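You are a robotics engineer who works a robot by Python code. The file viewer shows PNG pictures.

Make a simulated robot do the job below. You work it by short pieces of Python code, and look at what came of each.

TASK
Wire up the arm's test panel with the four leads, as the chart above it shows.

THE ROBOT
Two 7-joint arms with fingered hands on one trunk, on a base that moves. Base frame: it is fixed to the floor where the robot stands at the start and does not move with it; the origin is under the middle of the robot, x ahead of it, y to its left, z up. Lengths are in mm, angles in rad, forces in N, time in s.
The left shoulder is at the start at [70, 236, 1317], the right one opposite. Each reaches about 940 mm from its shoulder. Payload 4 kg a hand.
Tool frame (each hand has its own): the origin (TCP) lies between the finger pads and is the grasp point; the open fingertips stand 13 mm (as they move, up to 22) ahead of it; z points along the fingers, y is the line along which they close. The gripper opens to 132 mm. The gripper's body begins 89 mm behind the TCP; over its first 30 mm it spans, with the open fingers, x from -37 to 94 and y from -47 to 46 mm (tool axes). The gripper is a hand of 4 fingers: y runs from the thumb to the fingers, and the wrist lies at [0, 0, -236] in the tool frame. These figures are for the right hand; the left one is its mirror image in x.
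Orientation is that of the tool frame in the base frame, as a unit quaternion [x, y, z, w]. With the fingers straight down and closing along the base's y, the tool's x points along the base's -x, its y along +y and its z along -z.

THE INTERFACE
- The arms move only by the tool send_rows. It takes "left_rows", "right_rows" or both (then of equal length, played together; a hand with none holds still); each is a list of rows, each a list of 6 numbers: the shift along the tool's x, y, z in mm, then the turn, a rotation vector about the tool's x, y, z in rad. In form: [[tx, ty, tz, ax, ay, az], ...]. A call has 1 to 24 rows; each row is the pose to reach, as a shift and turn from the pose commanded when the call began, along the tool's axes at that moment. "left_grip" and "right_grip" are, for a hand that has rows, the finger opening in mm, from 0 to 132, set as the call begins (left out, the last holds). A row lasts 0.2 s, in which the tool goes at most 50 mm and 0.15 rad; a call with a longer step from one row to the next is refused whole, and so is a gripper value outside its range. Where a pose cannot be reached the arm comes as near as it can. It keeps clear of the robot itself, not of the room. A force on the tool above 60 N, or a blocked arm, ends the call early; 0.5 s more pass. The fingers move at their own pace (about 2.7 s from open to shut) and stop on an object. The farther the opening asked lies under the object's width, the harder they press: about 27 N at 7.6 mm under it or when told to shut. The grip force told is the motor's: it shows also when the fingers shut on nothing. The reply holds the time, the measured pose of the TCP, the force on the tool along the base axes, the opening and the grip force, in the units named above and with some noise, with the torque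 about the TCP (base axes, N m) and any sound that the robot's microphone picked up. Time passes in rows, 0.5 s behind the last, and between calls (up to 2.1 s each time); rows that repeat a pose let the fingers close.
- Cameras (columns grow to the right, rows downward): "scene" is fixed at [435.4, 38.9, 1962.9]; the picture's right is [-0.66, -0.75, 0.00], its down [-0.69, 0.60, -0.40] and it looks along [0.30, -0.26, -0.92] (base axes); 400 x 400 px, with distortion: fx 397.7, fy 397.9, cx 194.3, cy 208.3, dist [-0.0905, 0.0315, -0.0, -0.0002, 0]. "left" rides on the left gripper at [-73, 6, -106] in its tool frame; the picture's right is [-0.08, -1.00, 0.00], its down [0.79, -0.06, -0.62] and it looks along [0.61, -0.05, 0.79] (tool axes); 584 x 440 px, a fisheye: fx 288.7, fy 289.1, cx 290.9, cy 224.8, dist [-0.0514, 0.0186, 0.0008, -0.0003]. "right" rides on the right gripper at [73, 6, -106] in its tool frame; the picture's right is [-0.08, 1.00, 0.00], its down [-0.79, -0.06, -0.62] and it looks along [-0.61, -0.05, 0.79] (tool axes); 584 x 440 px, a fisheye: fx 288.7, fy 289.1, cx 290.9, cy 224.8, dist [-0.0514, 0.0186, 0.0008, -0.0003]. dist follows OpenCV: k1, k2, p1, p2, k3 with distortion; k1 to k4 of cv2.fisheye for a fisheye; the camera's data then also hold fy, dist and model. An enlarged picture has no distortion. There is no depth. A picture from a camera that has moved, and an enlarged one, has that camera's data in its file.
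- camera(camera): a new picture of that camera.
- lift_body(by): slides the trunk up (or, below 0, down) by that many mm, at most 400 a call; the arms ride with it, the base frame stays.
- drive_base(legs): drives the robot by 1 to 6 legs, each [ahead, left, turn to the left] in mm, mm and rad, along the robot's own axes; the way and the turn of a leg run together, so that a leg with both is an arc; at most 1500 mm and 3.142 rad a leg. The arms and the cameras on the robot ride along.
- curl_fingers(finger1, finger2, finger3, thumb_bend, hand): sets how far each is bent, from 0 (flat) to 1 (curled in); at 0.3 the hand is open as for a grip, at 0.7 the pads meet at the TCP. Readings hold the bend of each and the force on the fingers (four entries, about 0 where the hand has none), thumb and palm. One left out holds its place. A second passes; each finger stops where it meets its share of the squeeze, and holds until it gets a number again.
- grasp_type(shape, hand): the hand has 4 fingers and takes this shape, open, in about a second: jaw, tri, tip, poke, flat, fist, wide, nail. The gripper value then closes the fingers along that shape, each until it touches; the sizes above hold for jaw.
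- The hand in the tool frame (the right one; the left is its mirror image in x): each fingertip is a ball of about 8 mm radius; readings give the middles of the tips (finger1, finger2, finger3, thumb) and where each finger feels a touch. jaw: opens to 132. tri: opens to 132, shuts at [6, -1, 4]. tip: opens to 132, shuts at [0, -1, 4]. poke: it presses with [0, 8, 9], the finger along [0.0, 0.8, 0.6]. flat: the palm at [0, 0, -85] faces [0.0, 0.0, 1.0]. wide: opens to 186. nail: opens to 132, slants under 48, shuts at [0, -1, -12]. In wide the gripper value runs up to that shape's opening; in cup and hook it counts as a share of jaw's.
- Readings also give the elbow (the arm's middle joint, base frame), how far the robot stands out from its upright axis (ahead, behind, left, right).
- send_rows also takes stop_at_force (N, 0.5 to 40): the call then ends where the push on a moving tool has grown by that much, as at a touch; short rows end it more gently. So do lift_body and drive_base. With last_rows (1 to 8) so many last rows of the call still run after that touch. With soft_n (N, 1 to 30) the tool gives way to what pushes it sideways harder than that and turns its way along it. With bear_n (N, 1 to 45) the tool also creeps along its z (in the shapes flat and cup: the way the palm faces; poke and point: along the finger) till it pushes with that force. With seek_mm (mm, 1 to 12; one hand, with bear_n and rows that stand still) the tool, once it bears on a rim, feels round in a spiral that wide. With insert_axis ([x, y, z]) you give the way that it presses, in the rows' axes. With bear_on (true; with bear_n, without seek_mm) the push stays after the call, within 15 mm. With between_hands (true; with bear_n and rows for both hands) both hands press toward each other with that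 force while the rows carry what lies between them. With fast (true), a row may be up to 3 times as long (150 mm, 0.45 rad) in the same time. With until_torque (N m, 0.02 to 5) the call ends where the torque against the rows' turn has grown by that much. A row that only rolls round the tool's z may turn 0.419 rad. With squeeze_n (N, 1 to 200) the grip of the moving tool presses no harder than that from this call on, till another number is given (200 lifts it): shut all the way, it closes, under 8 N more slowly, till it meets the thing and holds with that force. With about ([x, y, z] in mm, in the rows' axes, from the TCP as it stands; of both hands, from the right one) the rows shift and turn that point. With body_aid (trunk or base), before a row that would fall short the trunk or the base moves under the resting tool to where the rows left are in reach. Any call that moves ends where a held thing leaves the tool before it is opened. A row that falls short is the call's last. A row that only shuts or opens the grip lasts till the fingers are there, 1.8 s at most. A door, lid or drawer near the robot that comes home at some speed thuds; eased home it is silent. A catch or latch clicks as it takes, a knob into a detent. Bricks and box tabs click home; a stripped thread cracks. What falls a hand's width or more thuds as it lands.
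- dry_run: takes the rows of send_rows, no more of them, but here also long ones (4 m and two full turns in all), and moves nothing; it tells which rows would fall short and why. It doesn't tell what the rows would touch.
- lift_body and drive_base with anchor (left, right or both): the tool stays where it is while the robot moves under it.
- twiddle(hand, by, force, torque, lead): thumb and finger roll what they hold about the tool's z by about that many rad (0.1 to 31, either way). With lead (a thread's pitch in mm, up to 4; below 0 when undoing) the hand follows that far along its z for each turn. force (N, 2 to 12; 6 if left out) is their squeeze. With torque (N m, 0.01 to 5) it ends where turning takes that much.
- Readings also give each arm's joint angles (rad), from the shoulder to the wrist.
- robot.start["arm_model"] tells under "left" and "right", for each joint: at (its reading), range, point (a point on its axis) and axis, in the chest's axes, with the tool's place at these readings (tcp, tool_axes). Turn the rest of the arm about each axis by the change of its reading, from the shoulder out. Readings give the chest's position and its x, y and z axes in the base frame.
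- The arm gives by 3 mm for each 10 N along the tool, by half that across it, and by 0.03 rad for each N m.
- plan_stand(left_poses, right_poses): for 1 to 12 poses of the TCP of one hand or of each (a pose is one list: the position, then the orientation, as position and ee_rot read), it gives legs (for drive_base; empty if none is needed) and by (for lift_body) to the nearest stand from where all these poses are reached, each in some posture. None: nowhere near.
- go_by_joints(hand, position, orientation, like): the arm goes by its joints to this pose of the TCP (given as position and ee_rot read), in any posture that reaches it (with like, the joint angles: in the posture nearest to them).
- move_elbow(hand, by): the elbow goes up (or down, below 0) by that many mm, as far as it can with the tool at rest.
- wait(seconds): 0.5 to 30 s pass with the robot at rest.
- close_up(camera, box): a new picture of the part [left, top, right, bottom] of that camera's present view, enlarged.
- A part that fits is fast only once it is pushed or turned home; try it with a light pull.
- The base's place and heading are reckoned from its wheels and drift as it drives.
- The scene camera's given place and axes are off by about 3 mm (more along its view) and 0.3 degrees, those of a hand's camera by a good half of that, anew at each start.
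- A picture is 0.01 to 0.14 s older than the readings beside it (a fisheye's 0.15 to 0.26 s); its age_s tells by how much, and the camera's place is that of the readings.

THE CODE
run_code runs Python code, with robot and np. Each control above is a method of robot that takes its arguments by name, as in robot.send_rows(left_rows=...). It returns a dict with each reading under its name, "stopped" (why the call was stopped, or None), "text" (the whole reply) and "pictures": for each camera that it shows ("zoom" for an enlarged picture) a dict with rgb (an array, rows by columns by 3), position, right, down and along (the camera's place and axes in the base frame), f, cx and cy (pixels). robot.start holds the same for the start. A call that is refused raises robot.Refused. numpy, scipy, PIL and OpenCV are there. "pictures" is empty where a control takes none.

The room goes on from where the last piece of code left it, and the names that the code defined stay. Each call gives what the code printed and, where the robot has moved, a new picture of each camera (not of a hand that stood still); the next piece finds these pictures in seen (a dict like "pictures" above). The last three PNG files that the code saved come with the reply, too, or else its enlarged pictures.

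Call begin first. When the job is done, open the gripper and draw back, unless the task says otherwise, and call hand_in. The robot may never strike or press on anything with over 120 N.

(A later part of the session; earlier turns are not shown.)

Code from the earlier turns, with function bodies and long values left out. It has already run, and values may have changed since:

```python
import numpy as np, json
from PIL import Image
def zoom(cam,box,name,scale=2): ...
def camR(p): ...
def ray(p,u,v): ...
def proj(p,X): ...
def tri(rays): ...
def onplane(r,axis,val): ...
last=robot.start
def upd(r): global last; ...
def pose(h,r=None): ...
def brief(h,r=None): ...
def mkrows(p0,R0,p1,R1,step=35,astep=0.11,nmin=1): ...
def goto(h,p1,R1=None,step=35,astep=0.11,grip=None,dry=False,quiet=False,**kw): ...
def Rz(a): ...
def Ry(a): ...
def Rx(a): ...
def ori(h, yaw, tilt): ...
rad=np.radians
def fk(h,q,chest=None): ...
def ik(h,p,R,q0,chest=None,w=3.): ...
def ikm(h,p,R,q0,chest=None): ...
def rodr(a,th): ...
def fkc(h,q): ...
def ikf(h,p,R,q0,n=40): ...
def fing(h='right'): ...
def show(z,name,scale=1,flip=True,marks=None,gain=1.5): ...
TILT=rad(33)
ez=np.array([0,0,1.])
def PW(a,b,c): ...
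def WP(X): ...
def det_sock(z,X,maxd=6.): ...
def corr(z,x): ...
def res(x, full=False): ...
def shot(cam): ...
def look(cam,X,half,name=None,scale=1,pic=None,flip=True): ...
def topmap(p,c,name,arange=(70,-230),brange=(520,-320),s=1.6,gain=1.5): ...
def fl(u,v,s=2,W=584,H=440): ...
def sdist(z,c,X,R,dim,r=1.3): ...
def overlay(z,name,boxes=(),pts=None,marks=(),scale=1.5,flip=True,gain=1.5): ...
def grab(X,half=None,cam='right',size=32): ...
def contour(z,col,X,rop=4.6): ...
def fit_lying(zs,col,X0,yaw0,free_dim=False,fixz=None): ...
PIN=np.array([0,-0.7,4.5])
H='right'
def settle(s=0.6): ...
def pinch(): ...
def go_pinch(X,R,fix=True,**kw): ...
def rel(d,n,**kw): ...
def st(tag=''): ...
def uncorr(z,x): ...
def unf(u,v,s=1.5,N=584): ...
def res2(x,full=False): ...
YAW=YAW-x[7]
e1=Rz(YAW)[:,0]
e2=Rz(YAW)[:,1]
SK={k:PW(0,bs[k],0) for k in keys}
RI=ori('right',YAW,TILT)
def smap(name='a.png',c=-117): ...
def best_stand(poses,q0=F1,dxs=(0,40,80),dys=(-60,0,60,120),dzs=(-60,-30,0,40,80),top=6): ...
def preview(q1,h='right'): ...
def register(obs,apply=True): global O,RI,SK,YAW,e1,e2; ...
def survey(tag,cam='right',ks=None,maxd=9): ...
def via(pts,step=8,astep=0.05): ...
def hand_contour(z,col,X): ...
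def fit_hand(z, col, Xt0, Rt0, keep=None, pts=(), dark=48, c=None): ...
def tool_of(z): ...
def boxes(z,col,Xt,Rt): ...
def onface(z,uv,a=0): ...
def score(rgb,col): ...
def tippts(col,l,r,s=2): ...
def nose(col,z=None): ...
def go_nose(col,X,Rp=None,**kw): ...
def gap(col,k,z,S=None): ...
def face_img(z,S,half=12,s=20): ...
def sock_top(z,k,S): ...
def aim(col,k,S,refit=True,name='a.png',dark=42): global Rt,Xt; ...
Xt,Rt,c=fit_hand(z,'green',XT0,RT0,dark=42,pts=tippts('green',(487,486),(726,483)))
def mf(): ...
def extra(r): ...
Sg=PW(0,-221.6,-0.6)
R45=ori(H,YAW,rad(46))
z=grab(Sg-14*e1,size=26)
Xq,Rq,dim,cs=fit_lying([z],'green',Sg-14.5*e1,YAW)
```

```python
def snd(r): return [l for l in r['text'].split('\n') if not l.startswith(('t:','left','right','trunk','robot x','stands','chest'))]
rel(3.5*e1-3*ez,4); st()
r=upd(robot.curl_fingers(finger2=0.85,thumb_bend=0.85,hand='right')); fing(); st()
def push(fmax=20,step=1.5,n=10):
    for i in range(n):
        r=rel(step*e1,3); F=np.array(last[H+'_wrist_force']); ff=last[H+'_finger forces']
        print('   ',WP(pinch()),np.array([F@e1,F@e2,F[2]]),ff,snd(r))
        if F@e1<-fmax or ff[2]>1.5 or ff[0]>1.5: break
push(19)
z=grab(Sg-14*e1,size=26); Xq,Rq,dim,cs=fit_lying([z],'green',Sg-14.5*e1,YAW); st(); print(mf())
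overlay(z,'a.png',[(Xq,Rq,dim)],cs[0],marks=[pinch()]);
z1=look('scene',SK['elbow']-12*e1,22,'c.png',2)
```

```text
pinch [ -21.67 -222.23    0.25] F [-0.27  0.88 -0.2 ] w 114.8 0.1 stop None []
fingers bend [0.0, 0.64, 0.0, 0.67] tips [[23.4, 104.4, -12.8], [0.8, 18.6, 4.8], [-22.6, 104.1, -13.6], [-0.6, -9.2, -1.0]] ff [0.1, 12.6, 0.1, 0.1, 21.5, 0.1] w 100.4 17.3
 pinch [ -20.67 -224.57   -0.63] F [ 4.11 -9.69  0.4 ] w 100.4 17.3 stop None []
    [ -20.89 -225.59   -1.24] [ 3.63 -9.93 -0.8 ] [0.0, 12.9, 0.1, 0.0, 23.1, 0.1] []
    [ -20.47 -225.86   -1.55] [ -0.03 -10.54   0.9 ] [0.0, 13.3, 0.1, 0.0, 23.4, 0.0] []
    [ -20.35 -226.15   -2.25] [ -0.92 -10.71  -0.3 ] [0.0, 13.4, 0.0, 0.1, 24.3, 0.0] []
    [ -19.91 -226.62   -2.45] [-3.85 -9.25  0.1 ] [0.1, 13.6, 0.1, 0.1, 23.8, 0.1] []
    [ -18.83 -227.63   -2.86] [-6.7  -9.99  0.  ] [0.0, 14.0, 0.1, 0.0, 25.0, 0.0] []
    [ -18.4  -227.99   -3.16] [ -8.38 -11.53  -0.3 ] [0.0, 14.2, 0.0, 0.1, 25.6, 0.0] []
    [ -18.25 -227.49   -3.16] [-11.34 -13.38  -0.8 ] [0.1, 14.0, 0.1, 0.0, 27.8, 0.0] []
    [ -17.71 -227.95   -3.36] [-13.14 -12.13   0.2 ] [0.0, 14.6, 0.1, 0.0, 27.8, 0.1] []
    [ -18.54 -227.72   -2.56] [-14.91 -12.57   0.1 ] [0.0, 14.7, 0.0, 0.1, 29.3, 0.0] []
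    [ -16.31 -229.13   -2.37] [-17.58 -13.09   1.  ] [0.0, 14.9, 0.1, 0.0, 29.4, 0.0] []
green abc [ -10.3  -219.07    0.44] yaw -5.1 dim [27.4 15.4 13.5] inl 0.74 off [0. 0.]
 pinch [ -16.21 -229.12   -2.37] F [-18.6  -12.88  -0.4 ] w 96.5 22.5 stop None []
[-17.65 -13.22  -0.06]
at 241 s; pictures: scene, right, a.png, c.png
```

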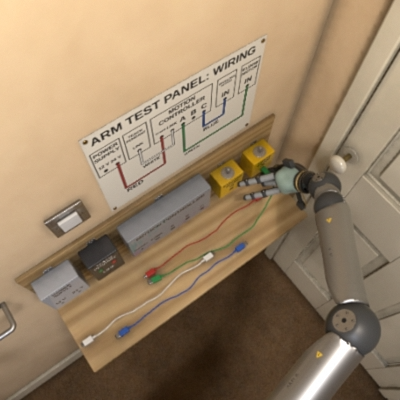

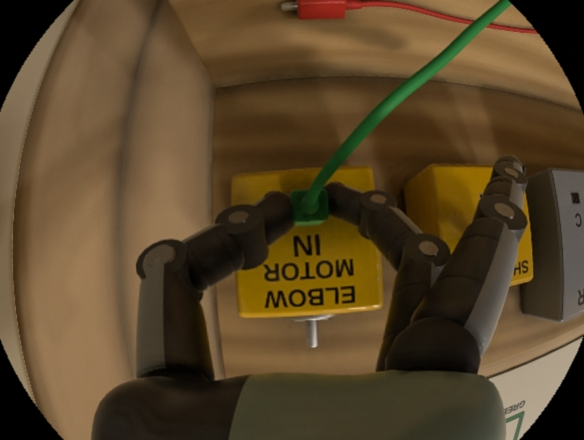

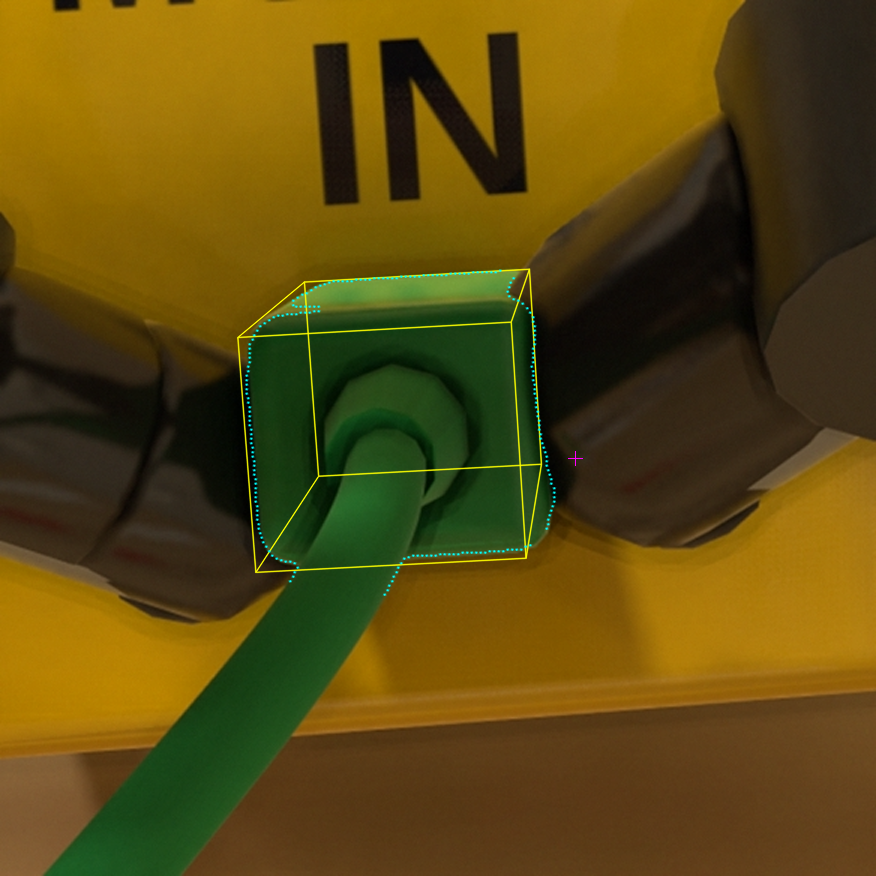

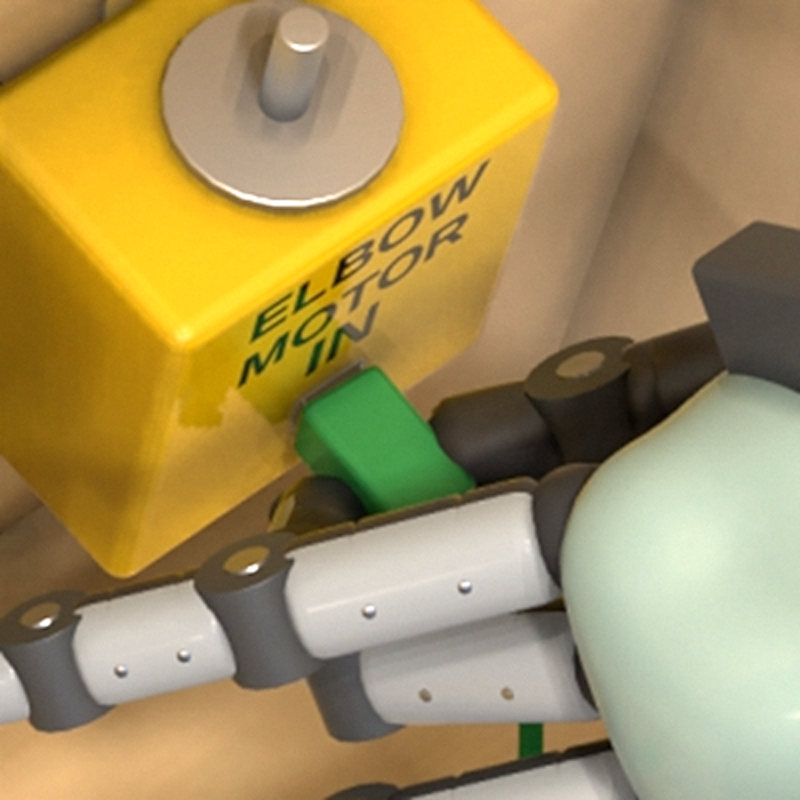

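```python
rel(-9*e1+3*e2,6); st(); 
r=upd(robot.curl_fingers(finger2=0.6,thumb_bend=0.6,hand='right')); fing(); st(); settle(); st()
z=grab(Sg-14*e1,size=26); Xq,Rq,dim,cs=fit_lying([z],'green',Sg-14.5*e1,YAW); st(); print(mf()); print('pinch in plug',Rq.T@(pinch()-Xq))
overlay(z,'a.png',[(Xq,Rq,dim)],cs[0],marks=[pinch()]);
z1=look('scene',SK['elbow']-12*e1,22,'c.png',2)
```

```text
pinch [ -18.18 -228.2    -3.05] F [ -1.7 -18.2  -0.7] w 97.1 20.3 stop None []
fingers bend [0.0, 0.6, 0.0, 0.59] tips [[23.4, 104.4, -12.8], [0.0, 24.8, 4.3], [-22.6, 104.1, -13.6], [0.3, -26.0, 2.5]] ff [0.0, 0.0, 0.0, 0.0, 0.0, 0.0] w 115.7 0.0
 pinch [ -16.91 -219.13   -1.54] F [-0.06 -0.51 -0.5 ] w 115.7 0.0 stop None []
 pinch [ -17.08 -219.45   -1.64] F [ 0.02 -0.2  -0.1 ] w 117.4 0.0 stop None []
green abc [ -13.66 -220.15   -0.17] yaw 2.1 dim [27.4 15.4 13.5] inl 0.76 off [0. 0.]
 pinch [ -17.08 -219.45   -1.64] F [-0.33  0.37 -0.3 ] w 117.4 0.0 stop None []
[ 0.03 -0.01  0.22]
pinch in plug [-3.4   0.82 -1.47]
at 245 s; pictures: scene, right, a.png, c.png
```

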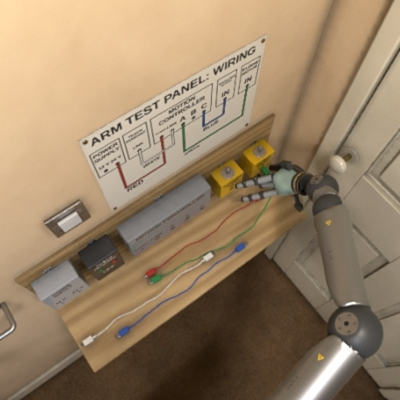

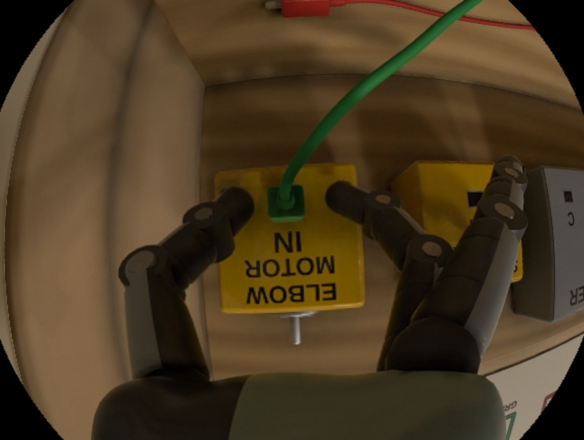

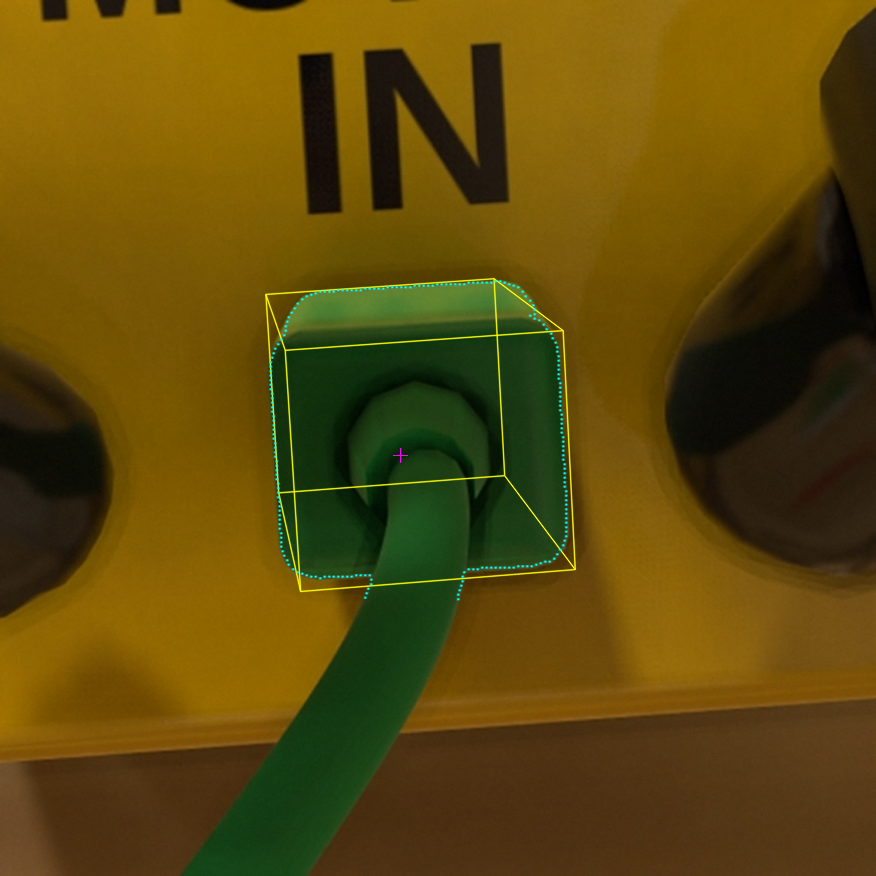

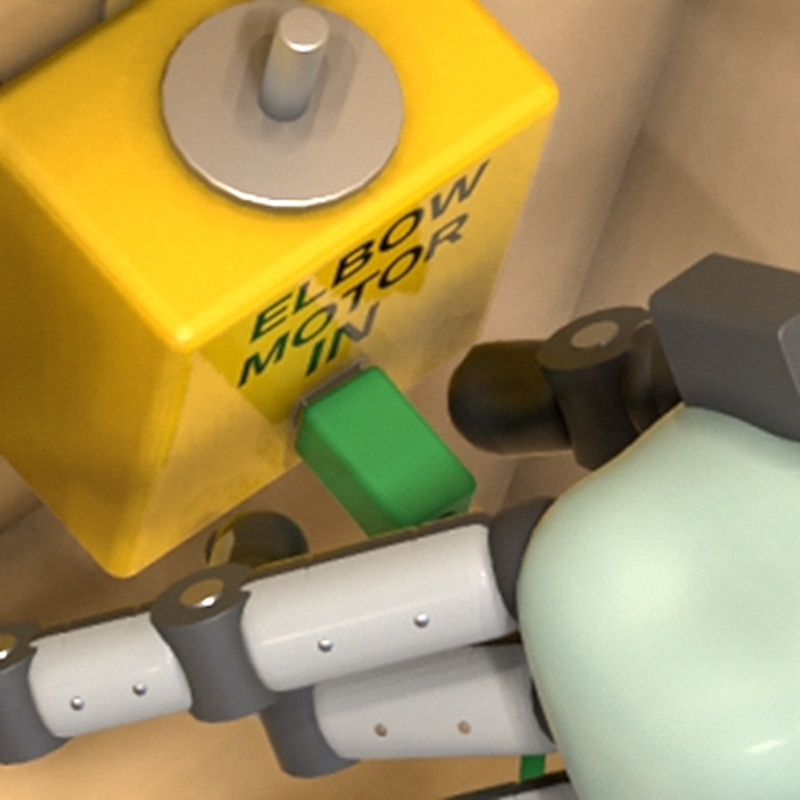

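```python
def Fp():
    F=np.array(last.get(H+'_mean force') if last.get(H+'_mean force') is not None else last[H+'_wrist_force']); return np.array([F@e1,F@e2,F[2]])
def curl(**k): return upd(robot.curl_fingers(hand=H,**k))
rel(-4*e1-1.0*e2+1.0*ez,3); st()
for f2,th in ((0.64,0.64),(0.66,0.66),(0.68,0.67),(0.70,0.68)):
    curl(finger2=f2,thumb_bend=th); settle(0.5); fing(); print(Fp(),WP(pinch()))
    if abs(Fp()[1])>5: break
```

```text
pinch [ -20.32 -220.42   -1.04] F [-0.18 -0.22 -0.1 ] w 117.4 0.1 stop None []
fingers bend [0.0, 0.64, 0.0, 0.65] tips [[23.4, 104.4, -12.8], [-0.3, 18.0, 5.4], [-22.6, 104.1, -13.6], [-0.1, -20.5, 4.1]] ff [0.0, 0.1, 0.0, 0.0, 0.0, 0.1] w 111.5 0.0
[-0.1   0.02 -0.32] [ -20.36 -219.92   -0.84]
fingers bend [0.0, 0.66, 0.0, 0.66] tips [[23.4, 104.4, -12.8], [0.0, 14.9, 4.6], [-22.6, 104.1, -13.6], [-0.1, -16.1, 3.4]] ff [0.1, 0.9, 0.0, 0.0, 3.1, 0.0] w 108.0 1.7
[ 0.61 -2.38  0.43] [ -20.2  -220.61   -1.14]
fingers bend [0.0, 0.66, 0.0, 0.68] tips [[23.4, 104.4, -12.8], [-0.3, 13.5, 6.6], [-22.6, 104.1, -13.6], [-0.1, -13.7, 3.8]] ff [0.0, 6.8, 0.1, 0.0, 9.9, 0.1] w 106.5 8.0
[-0.57 -2.82  0.31] [ -21.29 -220.8    -1.04]
fingers bend [0.0, 0.66, 0.0, 0.67] tips [[23.4, 104.4, -12.8], [-0.3, 13.5, 6.6], [-22.6, 104.1, -13.6], [0.9, -14.3, 3.8]] ff [0.0, 6.6, 0.1, 0.1, 9.5, 0.0] w 106.7 8.1
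[-0.63 -2.48  0.02] [ -21.2  -220.59   -1.14]
at 252 s; pictures: scene, right
```

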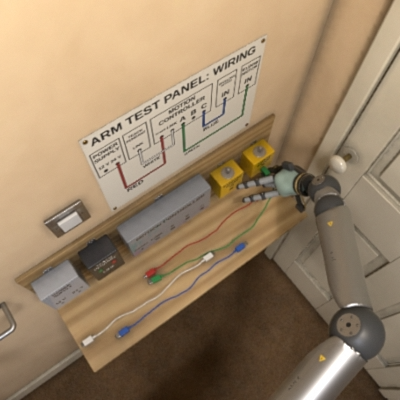

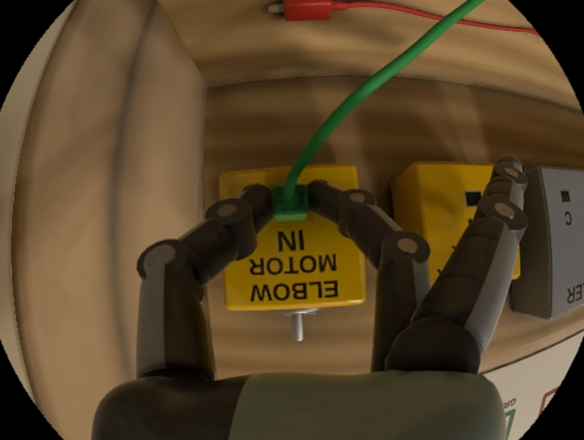

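```python
curl(finger2=0.76,thumb_bend=0.69); settle(0.5); fing(); print(Fp(),WP(pinch()))
def push(fmax=20,step=1.5,n=12,sgn=1):
    for i in range(n):
        F=Fp(); p,R=pose(H); d=sgn*step*e1+np.clip(0.35*F[1],-1.5,1.5)*e2+np.clip(0.35*F[2],-1.5,1.5)*ez; t=R.T@d
        rows=[list(map(float,np.r_[t*k,0,0,0])) for k in (0.5,1,1,1)]
        r=upd(robot.send_rows(**{H+'_rows':rows})); F=Fp(); ff=last[H+'_finger forces']
        print('   ',WP(pinch()),F,ff,snd(r))
        if -sgn*F[0]>fmax or ff[2]>1.5 or ff[0]>1.5 or r['stopped']: break
zA=look('scene',SK['elbow']-12*e1,22)
push(18)
z=grab(Sg-14*e1,size=26); st(); fing()
zB=look('scene',SK['elbow']-12*e1,22)
Image.fromarray(np.hstack([overlay(q,None,scale=4,flip=False,gain=1.3)[550:1150,450:1050] for q in (zA,zB)])).save('a.png')
overlay(z,'b.png',marks=[pinch()]);
```

```text
fingers bend [0.0, 0.65, 0.0, 0.69] tips [[23.4, 104.4, -12.8], [-1.0, 15.1, 6.1], [-22.6, 104.1, -13.6], [0.7, -13.1, 4.1]] ff [0.0, 9.9, 0.0, 0.0, 16.3, 0.1] w 104.7 13.0
[-0.32 -6.4  -0.24] [ -19.84 -222.49   -1.14]
    [ -20.55 -222.55   -0.45] [-2.92 -4.41 -0.06] [0.0, 11.3, 0.0, 0.0, 15.3, 0.1] []
    [ -19.22 -224.04   -1.55] [-4.97 -2.35  0.02] [0.0, 11.8, 0.0, 0.0, 14.6, 0.0] []
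    [ -19.13 -224.02   -0.46] [-6.44 -1.61  0.18] [0.0, 12.1, 0.0, 0.1, 14.2, 0.0] []
    [ -19.59 -224.47   -0.16] [-9.47 -1.86  0.  ] [0.0, 12.3, 0.1, 0.1, 15.0, 0.0] []
    [ -17.   -226.77   -1.27] [-12.05  -1.84   0.01] [0.1, 12.7, 0.1, 0.1, 15.3, 0.0] []
    [ -16.2  -226.79   -2.27] [-13.42  -1.26  -0.28] [0.0, 13.3, 0.0, 0.1, 15.0, 0.0] []
    [ -13.66 -225.87   -1.77] [-13.16  -0.05   0.12] [0.1, 13.2, 0.0, 0.0, 14.4, 0.0] ['heard: snap']
    [ -13.75 -227.29   -2.77] [-13.96  -1.2   -0.16] [0.0, 13.1, 0.0, 0.1, 15.5, 0.1] []
    [ -13.09 -226.73   -3.17] [-14.26  -1.32   0.39] [0.0, 13.1, 0.0, 0.1, 15.7, 0.0] []
    [ -11.05 -227.17   -1.57] [-14.28  -1.76   0.23] [0.1, 13.0, 0.0, 0.0, 15.8, 0.0] []
    [ -12.7  -223.27   -1.7 ] [-18.7    6.85  -0.86] [0.1, 8.5, 0.0, 0.0, 14.7, 0.0] ['stopped in row 4 (right hand): the held thing left the tool; the commanded pose is now the measured one']
 pinch [ -10.5  -225.46   -3.29] F [-4.09  0.97  1.2 ] w 103.9 15.6 stop None []
fingers bend [0.0, 0.65, 0.0, 0.67] tips [[23.4, 104.4, -12.8], [0.5, 16.9, 7.5], [-22.6, 104.1, -13.6], [-0.5, -11.8, 2.6]] ff [0.0, 20.1, 0.0, 0.1, 11.2, 0.0] w 103.9 15.6
at 264 s; pictures: scene, right, a.png, b.png
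```

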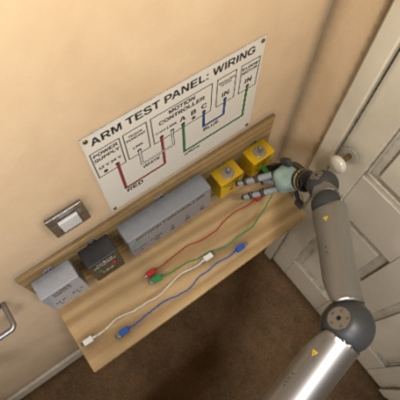

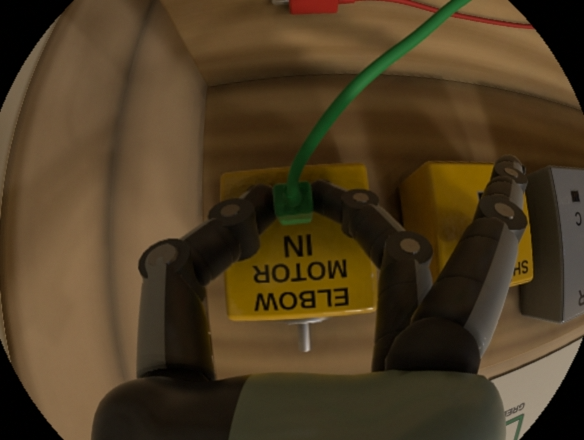

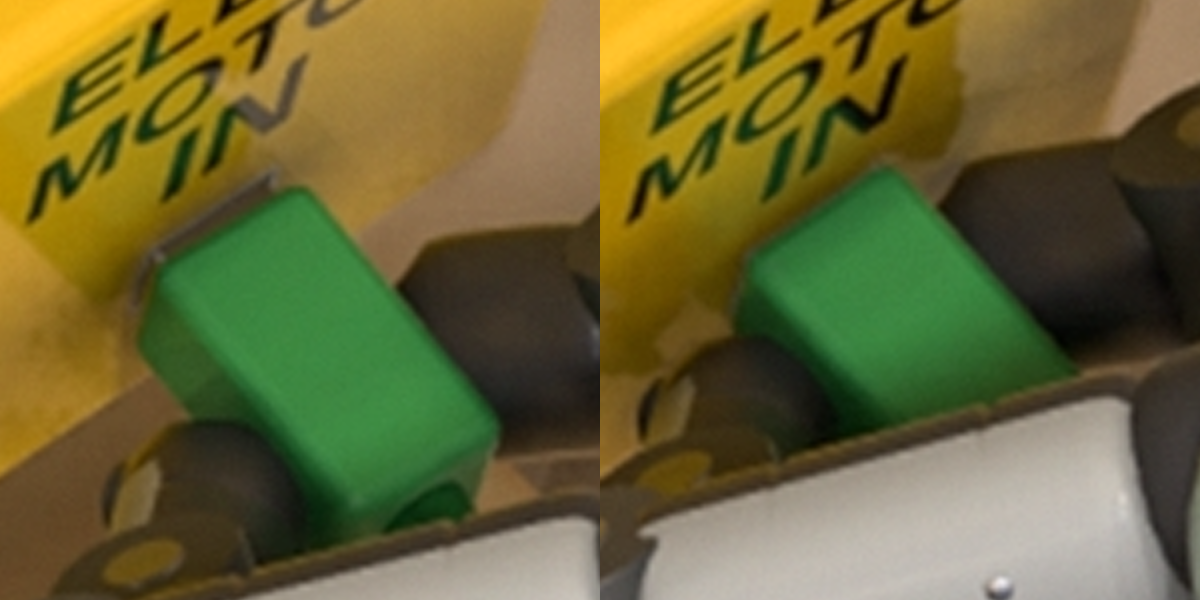

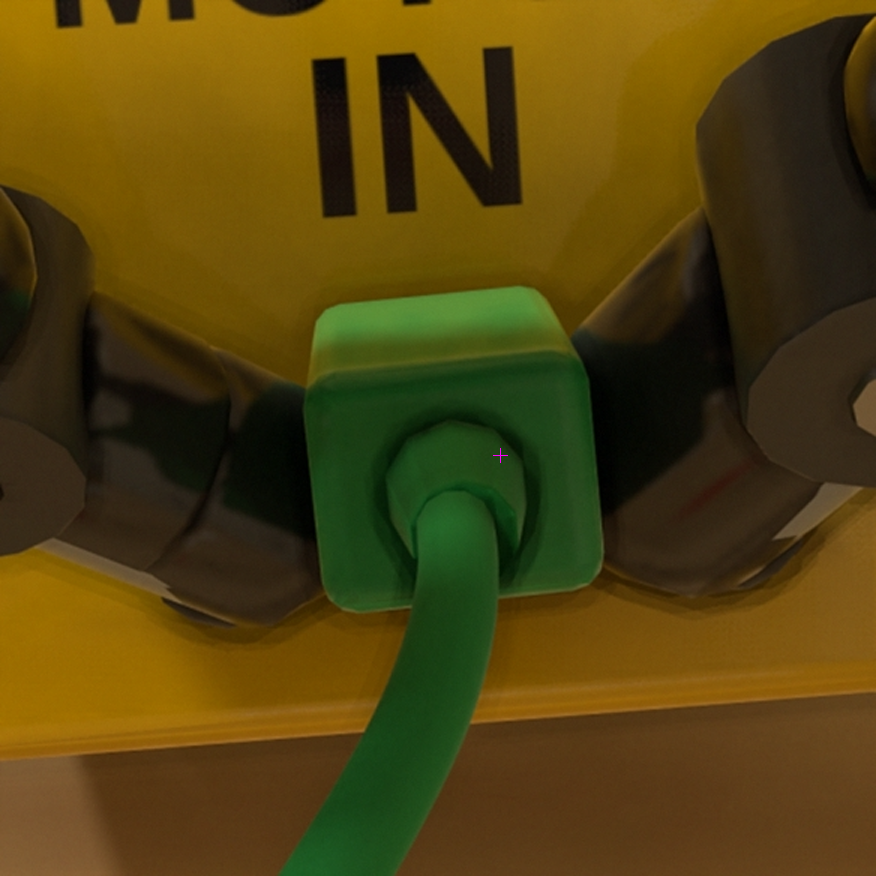

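```python
push(3.0,step=1.2,n=8,sgn=-1)
curl(finger2=0.6,thumb_bend=0.6); fing(); st()
go_pinch(PW(-45,-222,25),R45,step=5); st()
zB=look('scene',SK['elbow']-12*e1,22)
Image.fromarray(np.hstack([overlay(q,None,scale=4,flip=False,gain=1.3)[550:1150,450:1050] for q in (zA,zB)])).save('a.png')
go_pinch(PW(-90,-200,60),RI,step=10); st()
go_pinch(PW(-110,60,60),RI,step=20); st(); brief(H)
settle(); p=shot('right'); topmap(p,-118,'b.png',gain=1.8);
```

```text
[ -11.22 -226.36   -3.08] [-2.04 -2.26  1.79] [0.1, 11.6, 0.0, 0.0, 13.8, 0.0] []
    [ -11.16 -224.72   -3.09] [-0.41  3.35 -0.59] [0.0, 9.6, 0.0, 0.0, 6.2, 0.0] []
    [ -11.83 -225.1    -2.58] [ 1.41 -2.05  0.89] [0.0, 9.4, 0.0, 0.0, 11.5, 0.1] []
    [ -12.02 -225.11   -2.58] [ 4.16 -1.14  0.25] [0.1, 10.2, 0.0, 0.0, 10.9, 0.1] []
fingers bend [0.0, 0.6, 0.0, 0.6] tips [[23.4, 104.4, -12.8], [0.0, 25.8, 5.1], [-22.6, 104.1, -13.6], [0.3, -25.5, 2.8]] ff [0.0, 0.0, 0.0, 0.0, 0.0, 0.0] w 117.5 0.2
 pinch [ -13.05 -226.1    -2.88] F [ 0.51 -0.06  1.2 ] w 117.5 0.2 stop None []
 pinch [ -45.41 -221.5    24.97] F [-0.02  0.2   0.  ] w 117.5 0.0 stop None []
 pinch [ -88.72 -200.     60.5 ] F [0.  0.  1.5] w 117.5 0.1 stop None []
 pinch [-110.11   58.78   60.03] F [ 0.32 -0.27 -0.5 ] w 117.5 0.0 stop None []
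right t 279.8 p [650.1, -203.8, 1009.2] F [0.3, -0.3, -0.5] T [0.02, 0.01, 0.0] w 117.5 0.0 stop None elb [193.5, -171.0, 1330.7] q [0.443, 2.32, -0.525, 2.128, -0.654, 0.286, 0.618]
at 280 s; pictures: scene, right, a.png, b.png
```

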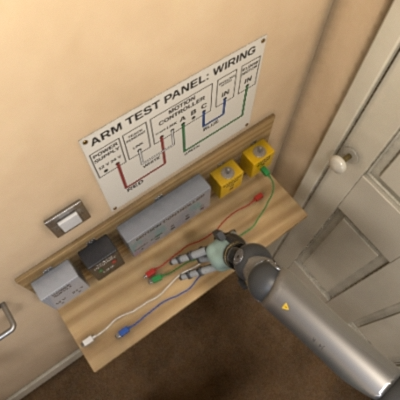

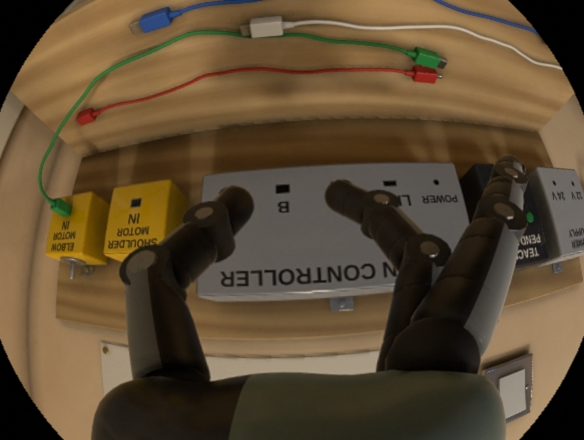

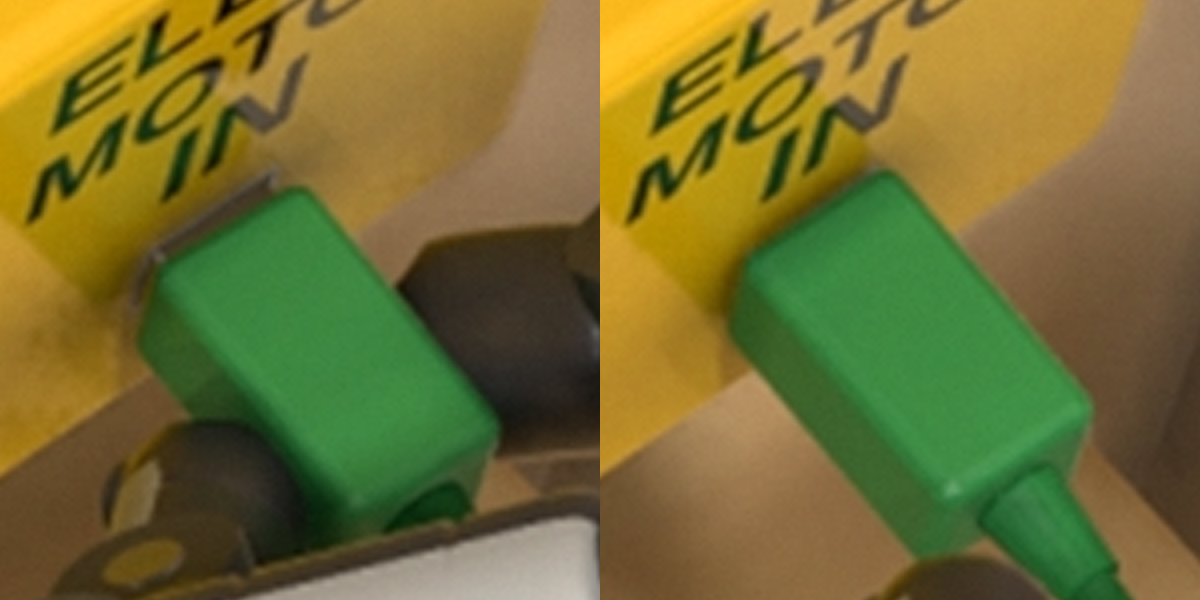

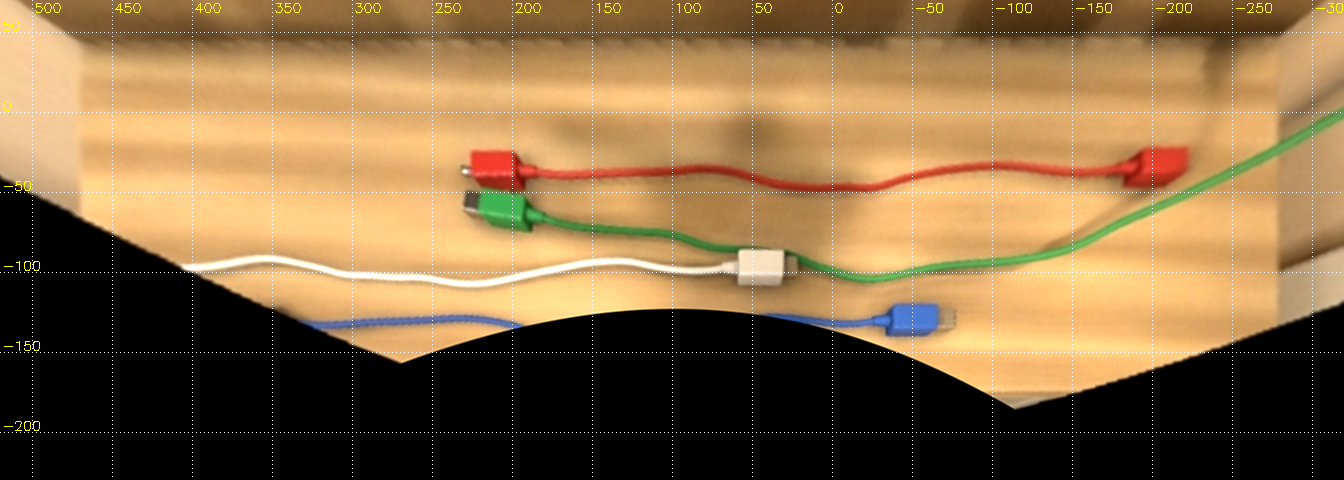

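```python
Xg=PW(-61,205,-118)
go_pinch(PW(-110,170,-20),ori(H,YAW+rad(30),TILT),fix=False,step=20)
r=upd(robot.grasp_type(shape='tip',hand='right'))
zg=[grab(Xg)]
go_pinch(PW(-95,170,-70),ori(H,YAW+rad(82),TILT),step=15,grip=16); st(); fing(); brief(H)
zg.append(grab(Xg))
Xg,R,dim,cs=fit_lying(zg,'green',Xg,YAW+rad(80))
Image.fromarray(np.hstack([overlay(z,None,[(Xg,R,dim)],c,scale=1.2) for z,c in zip(zg,cs)])).save('a.png')
topmap(shot('right'),-120,'b.png',arange=(20,-160),brange=(300,80),s=4,gain=1.8);
```

```text
pinch [-94.96 170.65 -68.08] F [ 1.08  0.29 -0.2 ] w 15.0 0.1 stop None []
tip bend [0.02, 0.65, 0.04, 0.65] tips [[23.3, 100.7, -10.0], [-0.3, 16.3, 4.9], [-22.6, 99.1, -8.8], [0.5, -18.4, 4.0]] ff [0.0, 0.1, 0.0, 0.0, 0.0, 0.0] w 15.0 0.1
right t 287.5 p [675.6, -96.7, 881.1] F [1.1, 0.2, -0.2] T [0.01, 0.01, -0.05] w 15.0 0.1 stop None elb [351.2, -197.9, 1277.4] q [-0.319, 2.145, -0.171, 1.759, -0.442, 0.867, -0.661]
green abc [ -59.76  202.82 -116.95] yaw 79.8 dim [27.4 15.4 13.5] inl 0.95 off [ 0.64  0.51  0.15 -0.62]
at 288 s; pictures: scene, right, a.png, b.png
```

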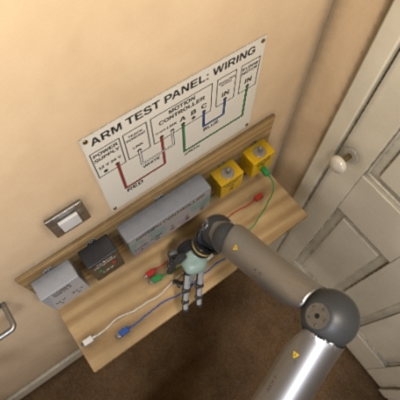

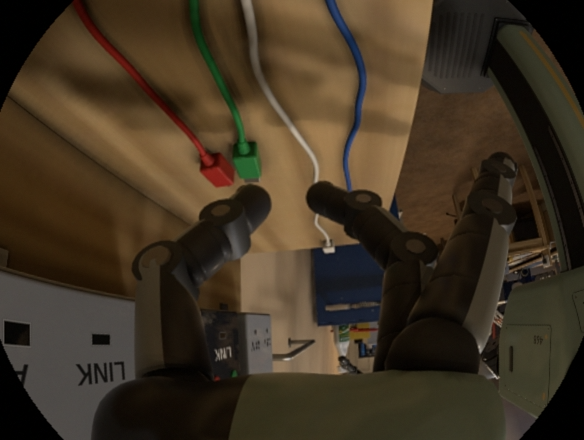

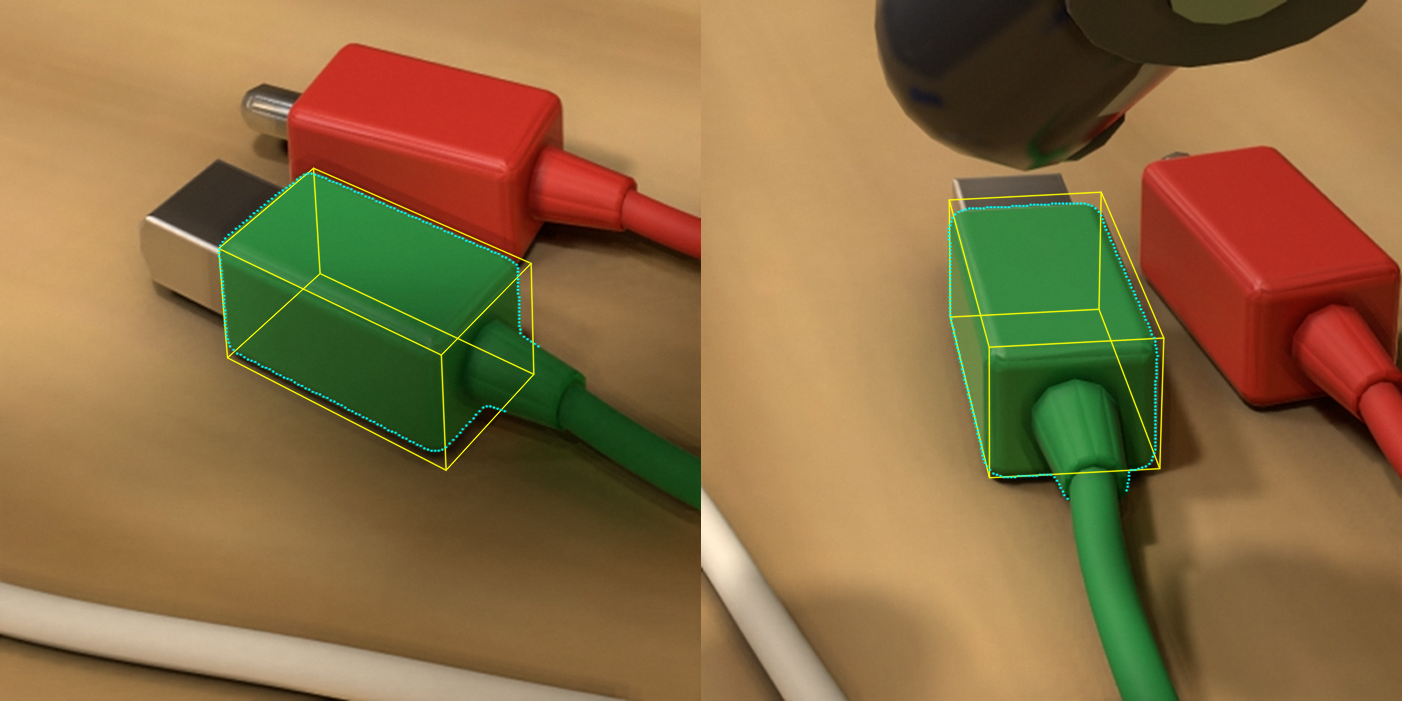

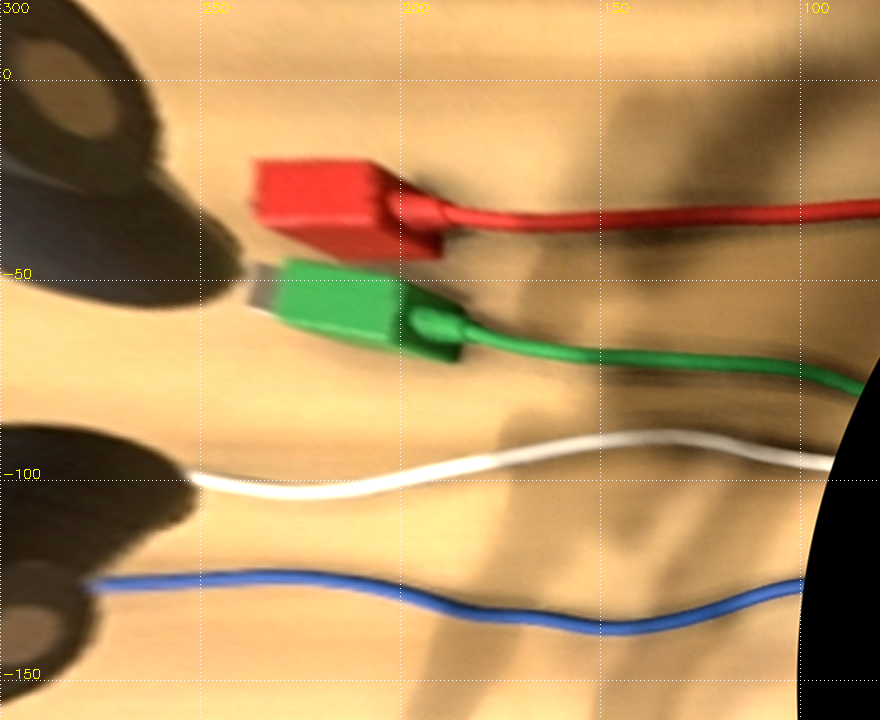

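```python
ax=R[:,0]; yg=np.arctan2(ax[1],ax[0]); Rg=ori(H,yg,TILT)
curl(finger1=0,finger3=0)
go_pinch(Xg-23*ax+[0,0,14],Rg,step=6,stop_at_force=4); st()
z=grab(Xg); Xg,R,dim,cs=fit_lying([z],'green',Xg,yg); ax=R[:,0]; print('pinch in plug',R.T@(pinch()-Xg))
d=Xg-23*ax-pinch(); d[2]=-5; rel(d,4); st()
r=rel([0,0,-8],16,stop_at_force=2.5); st('touch'); settle(); print(last.get('right_touch'),Fp())
z0=grab(Xg)
curl(finger2=0.7,thumb_bend=0.7); settle(); fing(); print(last.get('right_touch'),Fp())
z=grab(Xg)
Image.fromarray(np.hstack([overlay(q,None,scale=1.2) for q in (z0,z)])).save('a.png')
```

```text
pinch [ -62.37  181.52 -103.99] F [ 0.34 -0.47  0.2 ] w 109.1 0.1 stop None []
green abc [ -59.24  203.38 -118.2 ] yaw 80.6 dim [27.4 15.4 13.5] inl 0.88 off [-0. -0.]
pinch in plug [-22.1   -0.39  14.21]
 pinch [ -65.83  180.93 -107.99] F [ 0.52 -0.26  0.6 ] w 109.1 0.0 stop None []
touch pinch [ -64.75  181.22 -113.69] F [-0.4  -0.03  1.2 ] w 108.6 0.1 stop stopped in row 13 (right hand): the force on the tool changed by as much as was asked; the commanded pose now lies on the row's line, as far along as the tool got []
[None, None, None, [5.3, -21.0, 15.0]] [0.2  0.24 0.12]
fingers bend [0.0, 0.69, 0.0, 0.7] tips [[23.2, 103.6, -12.8], [0.2, 9.0, 5.3], [-22.9, 102.9, -12.3], [0.0, -7.0, 4.7]] ff [0.0, 0.1, 0.1, 0.0, 2.4, 0.1] w 98.7 1.4
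[None, None, None, [3.6, -4.4, 11.7]] [ 0.58 -0.48  1.92]
at 301 s; pictures: scene, right, a.png
```

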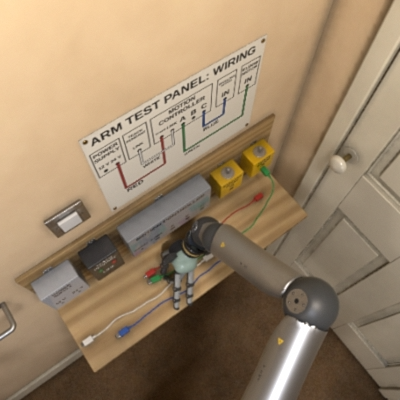

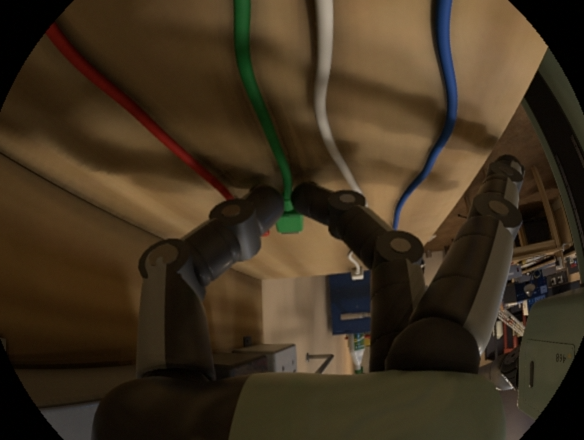

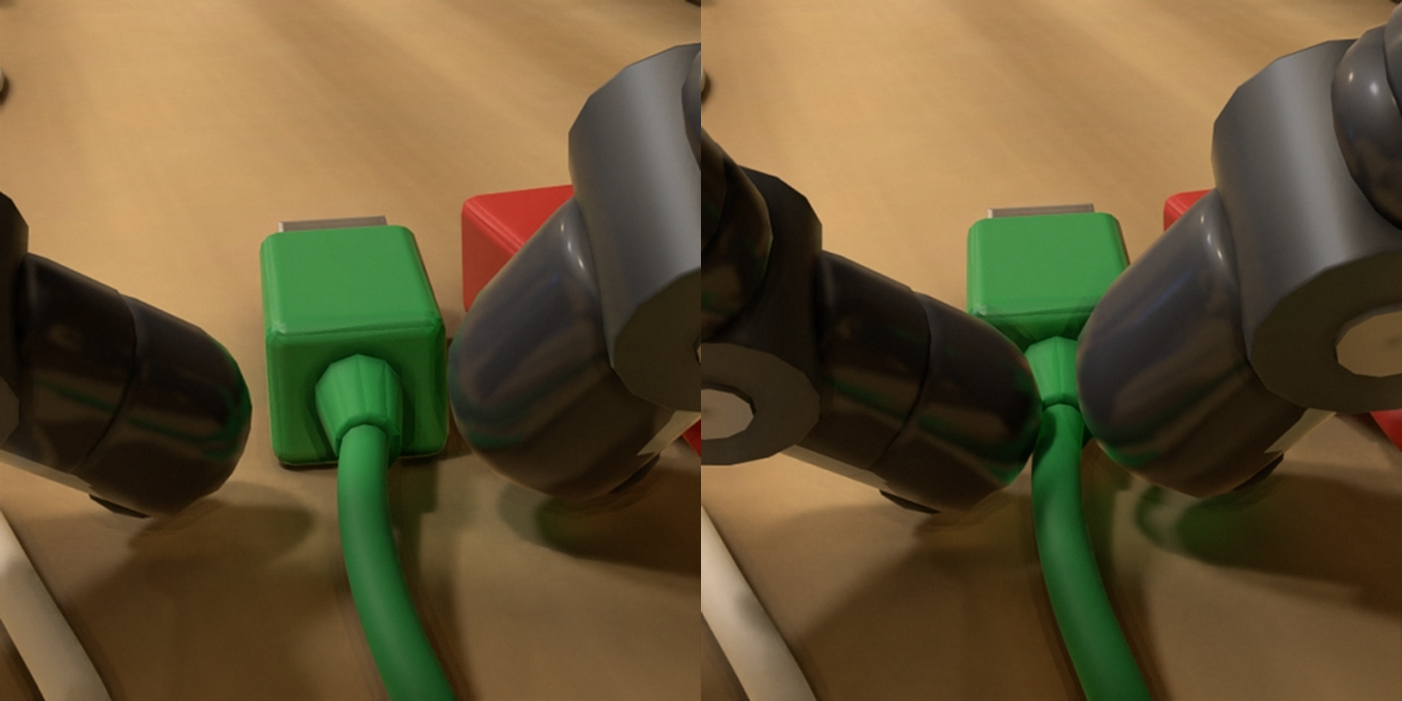

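```python
curl(finger2=0.73,thumb_bend=0.71); settle(); fing(); print(last.get('right_touch'),Fp())
z0=grab(Xg)
rel(-12*e2+[0,0,1.0],8); z=grab(Xg); st(); fing()
Image.fromarray(np.hstack([overlay(q,None,scale=1.2) for q in (z0,z)])).save('a.png')
```

```text
fingers bend [0.0, 0.72, 0.0, 0.7] tips [[23.2, 103.6, -12.8], [-0.1, 3.8, 2.3], [-23.5, 103.0, -12.5], [-0.1, -8.3, 3.0]] ff [0.0, 0.0, 0.0, 0.0, 0.0, 0.1] w 100.9 0.1
None [ 0.23 -0.12  0.35]
 pinch [ -64.88  169.38 -112.09] F [ 0.03 -0.4  -0.4 ] w 100.8 0.0 stop None []
fingers bend [0.0, 0.72, 0.0, 0.7] tips [[23.2, 103.6, -12.8], [-0.1, 3.8, 2.3], [-23.5, 103.0, -12.5], [-0.1, -8.3, 3.0]] ff [0.0, 0.0, 0.0, 0.0, 0.1, 0.1] w 100.8 0.0
at 306 s; pictures: scene, right, a.png
```

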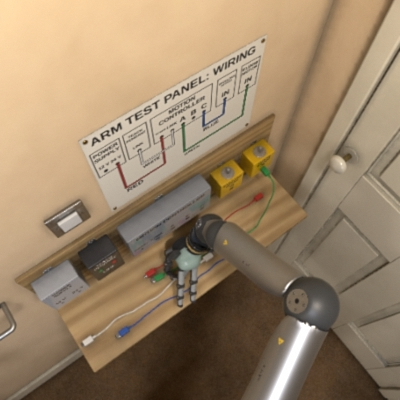

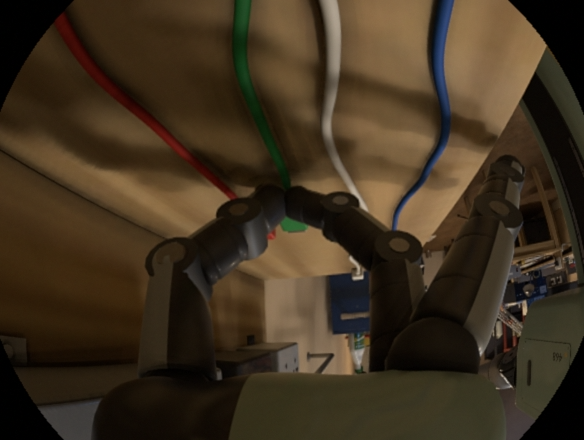

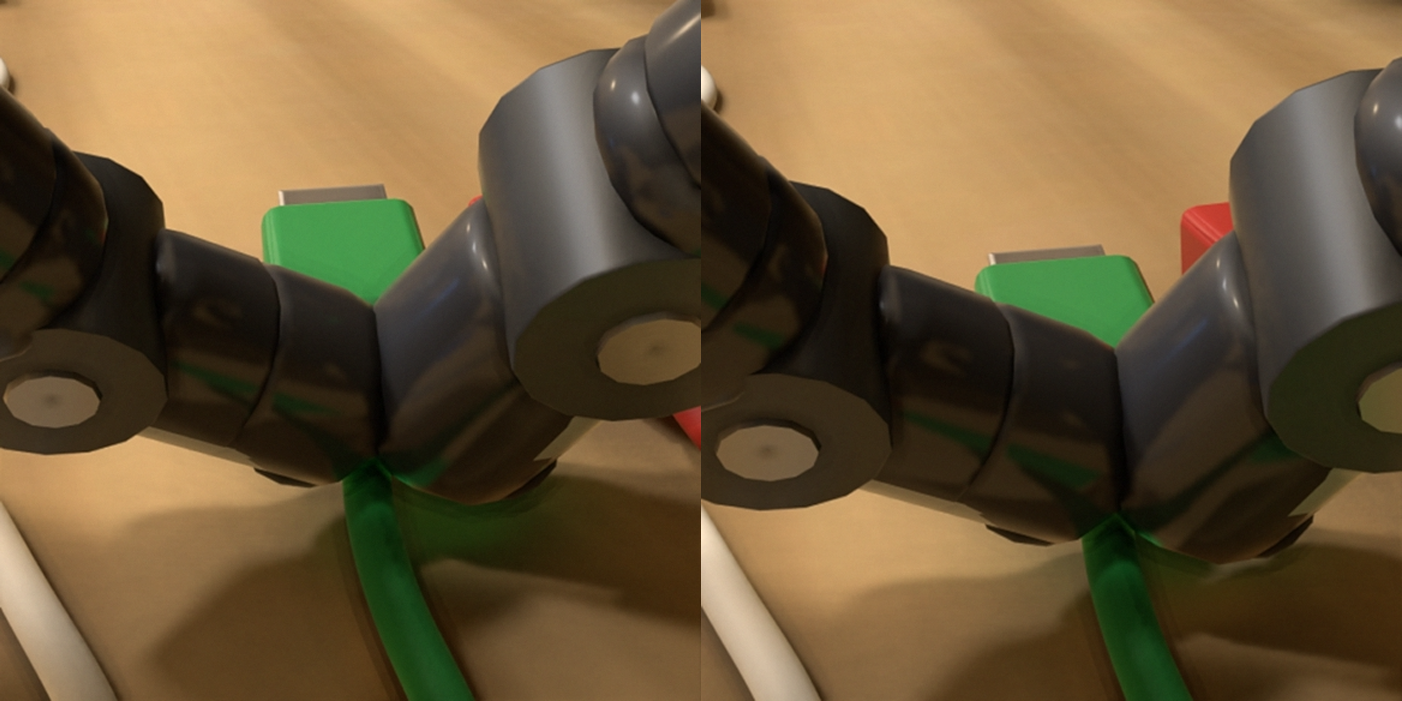

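```python
curl(finger2=0.66,thumb_bend=0.66)
rel([0,0,22],6,stop_at_force=5); st()
curl(finger2=0.70,thumb_bend=0.45); settle(0.8); fing()
z=grab(Xg); Xg,R,dim,cs=fit_lying([z],'green',Xg,yg); ax=R[:,0]
f2=np.array(last['right_fingertips'][1]); 
def go_f2(X,Rh,**kw): return go_pinch(X-Rh@(f2-PIN),Rh,**kw)
def f2pos(): p,Rh=pose(H); return p+Rh@f2
tgt=Xg+ax*(13.7+12.6+8+5)
go_f2(tgt+[0,0,26],Rg,step=6,stop_at_force=4); st()
go_f2(tgt+[0,0,9],Rg,step=3,stop_at_force=3); st(); print(WP(f2pos()))
z=grab(Xg+15*ax); overlay(z,'a.png',marks=[f2pos()]);
```

```text
pinch [-64.55 169.01 -91.59] F [-0.79  1.04  0.5 ] w 107.4 0.0 stop None []
fingers bend [0.0, 0.7, 0.0, 0.46] tips [[23.2, 103.6, -12.8], [-0.1, 7.3, 5.2], [-23.5, 103.0, -12.5], [-0.3, -51.5, 3.9]] ff [0.0, 0.0, 0.0, 0.1, 0.0, 0.0] w 141.9 0.1
green abc [ -61.05  196.   -116.21] yaw 80.7 dim [27.4 15.4 13.5] inl 0.72 off [ 0. -0.]
right t 314.2 p [725.5, -45.7, 858.3] F [-2.0, 1.3, -1.9] T [0.1, -0.11, -0.12] w 146.4 1.6 stop stopped in row 12 (right hand): the force on the tool changed by as much as was asked; the commanded pose now lies on the row's line, as far along as the tool got elb [397.4, -192.5, 1263.9] q [-0.574, 2.171, 0.086, 1.737, -0.377, 0.763, -0.492]
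   err [-3.05 -7.13 -1.21] [ 0.01  0.01 -0.01]
 pinch [-49.36 225.56 -90.88] F [-2.1   1.13 -1.9 ] w 146.4 1.6 stop stopped in row 12 (right hand): the force on the tool changed by as much as was asked; the commanded pose now lies on the row's line, as far along as the tool got []
 pinch [ -47.3   232.71 -105.19] F [ 0.05 -0.6  -0.8 ] w 142.3 0.1 stop None []
[ -55.08  234.63 -105.77]
at 318 s; pictures: scene, right, a.png
```

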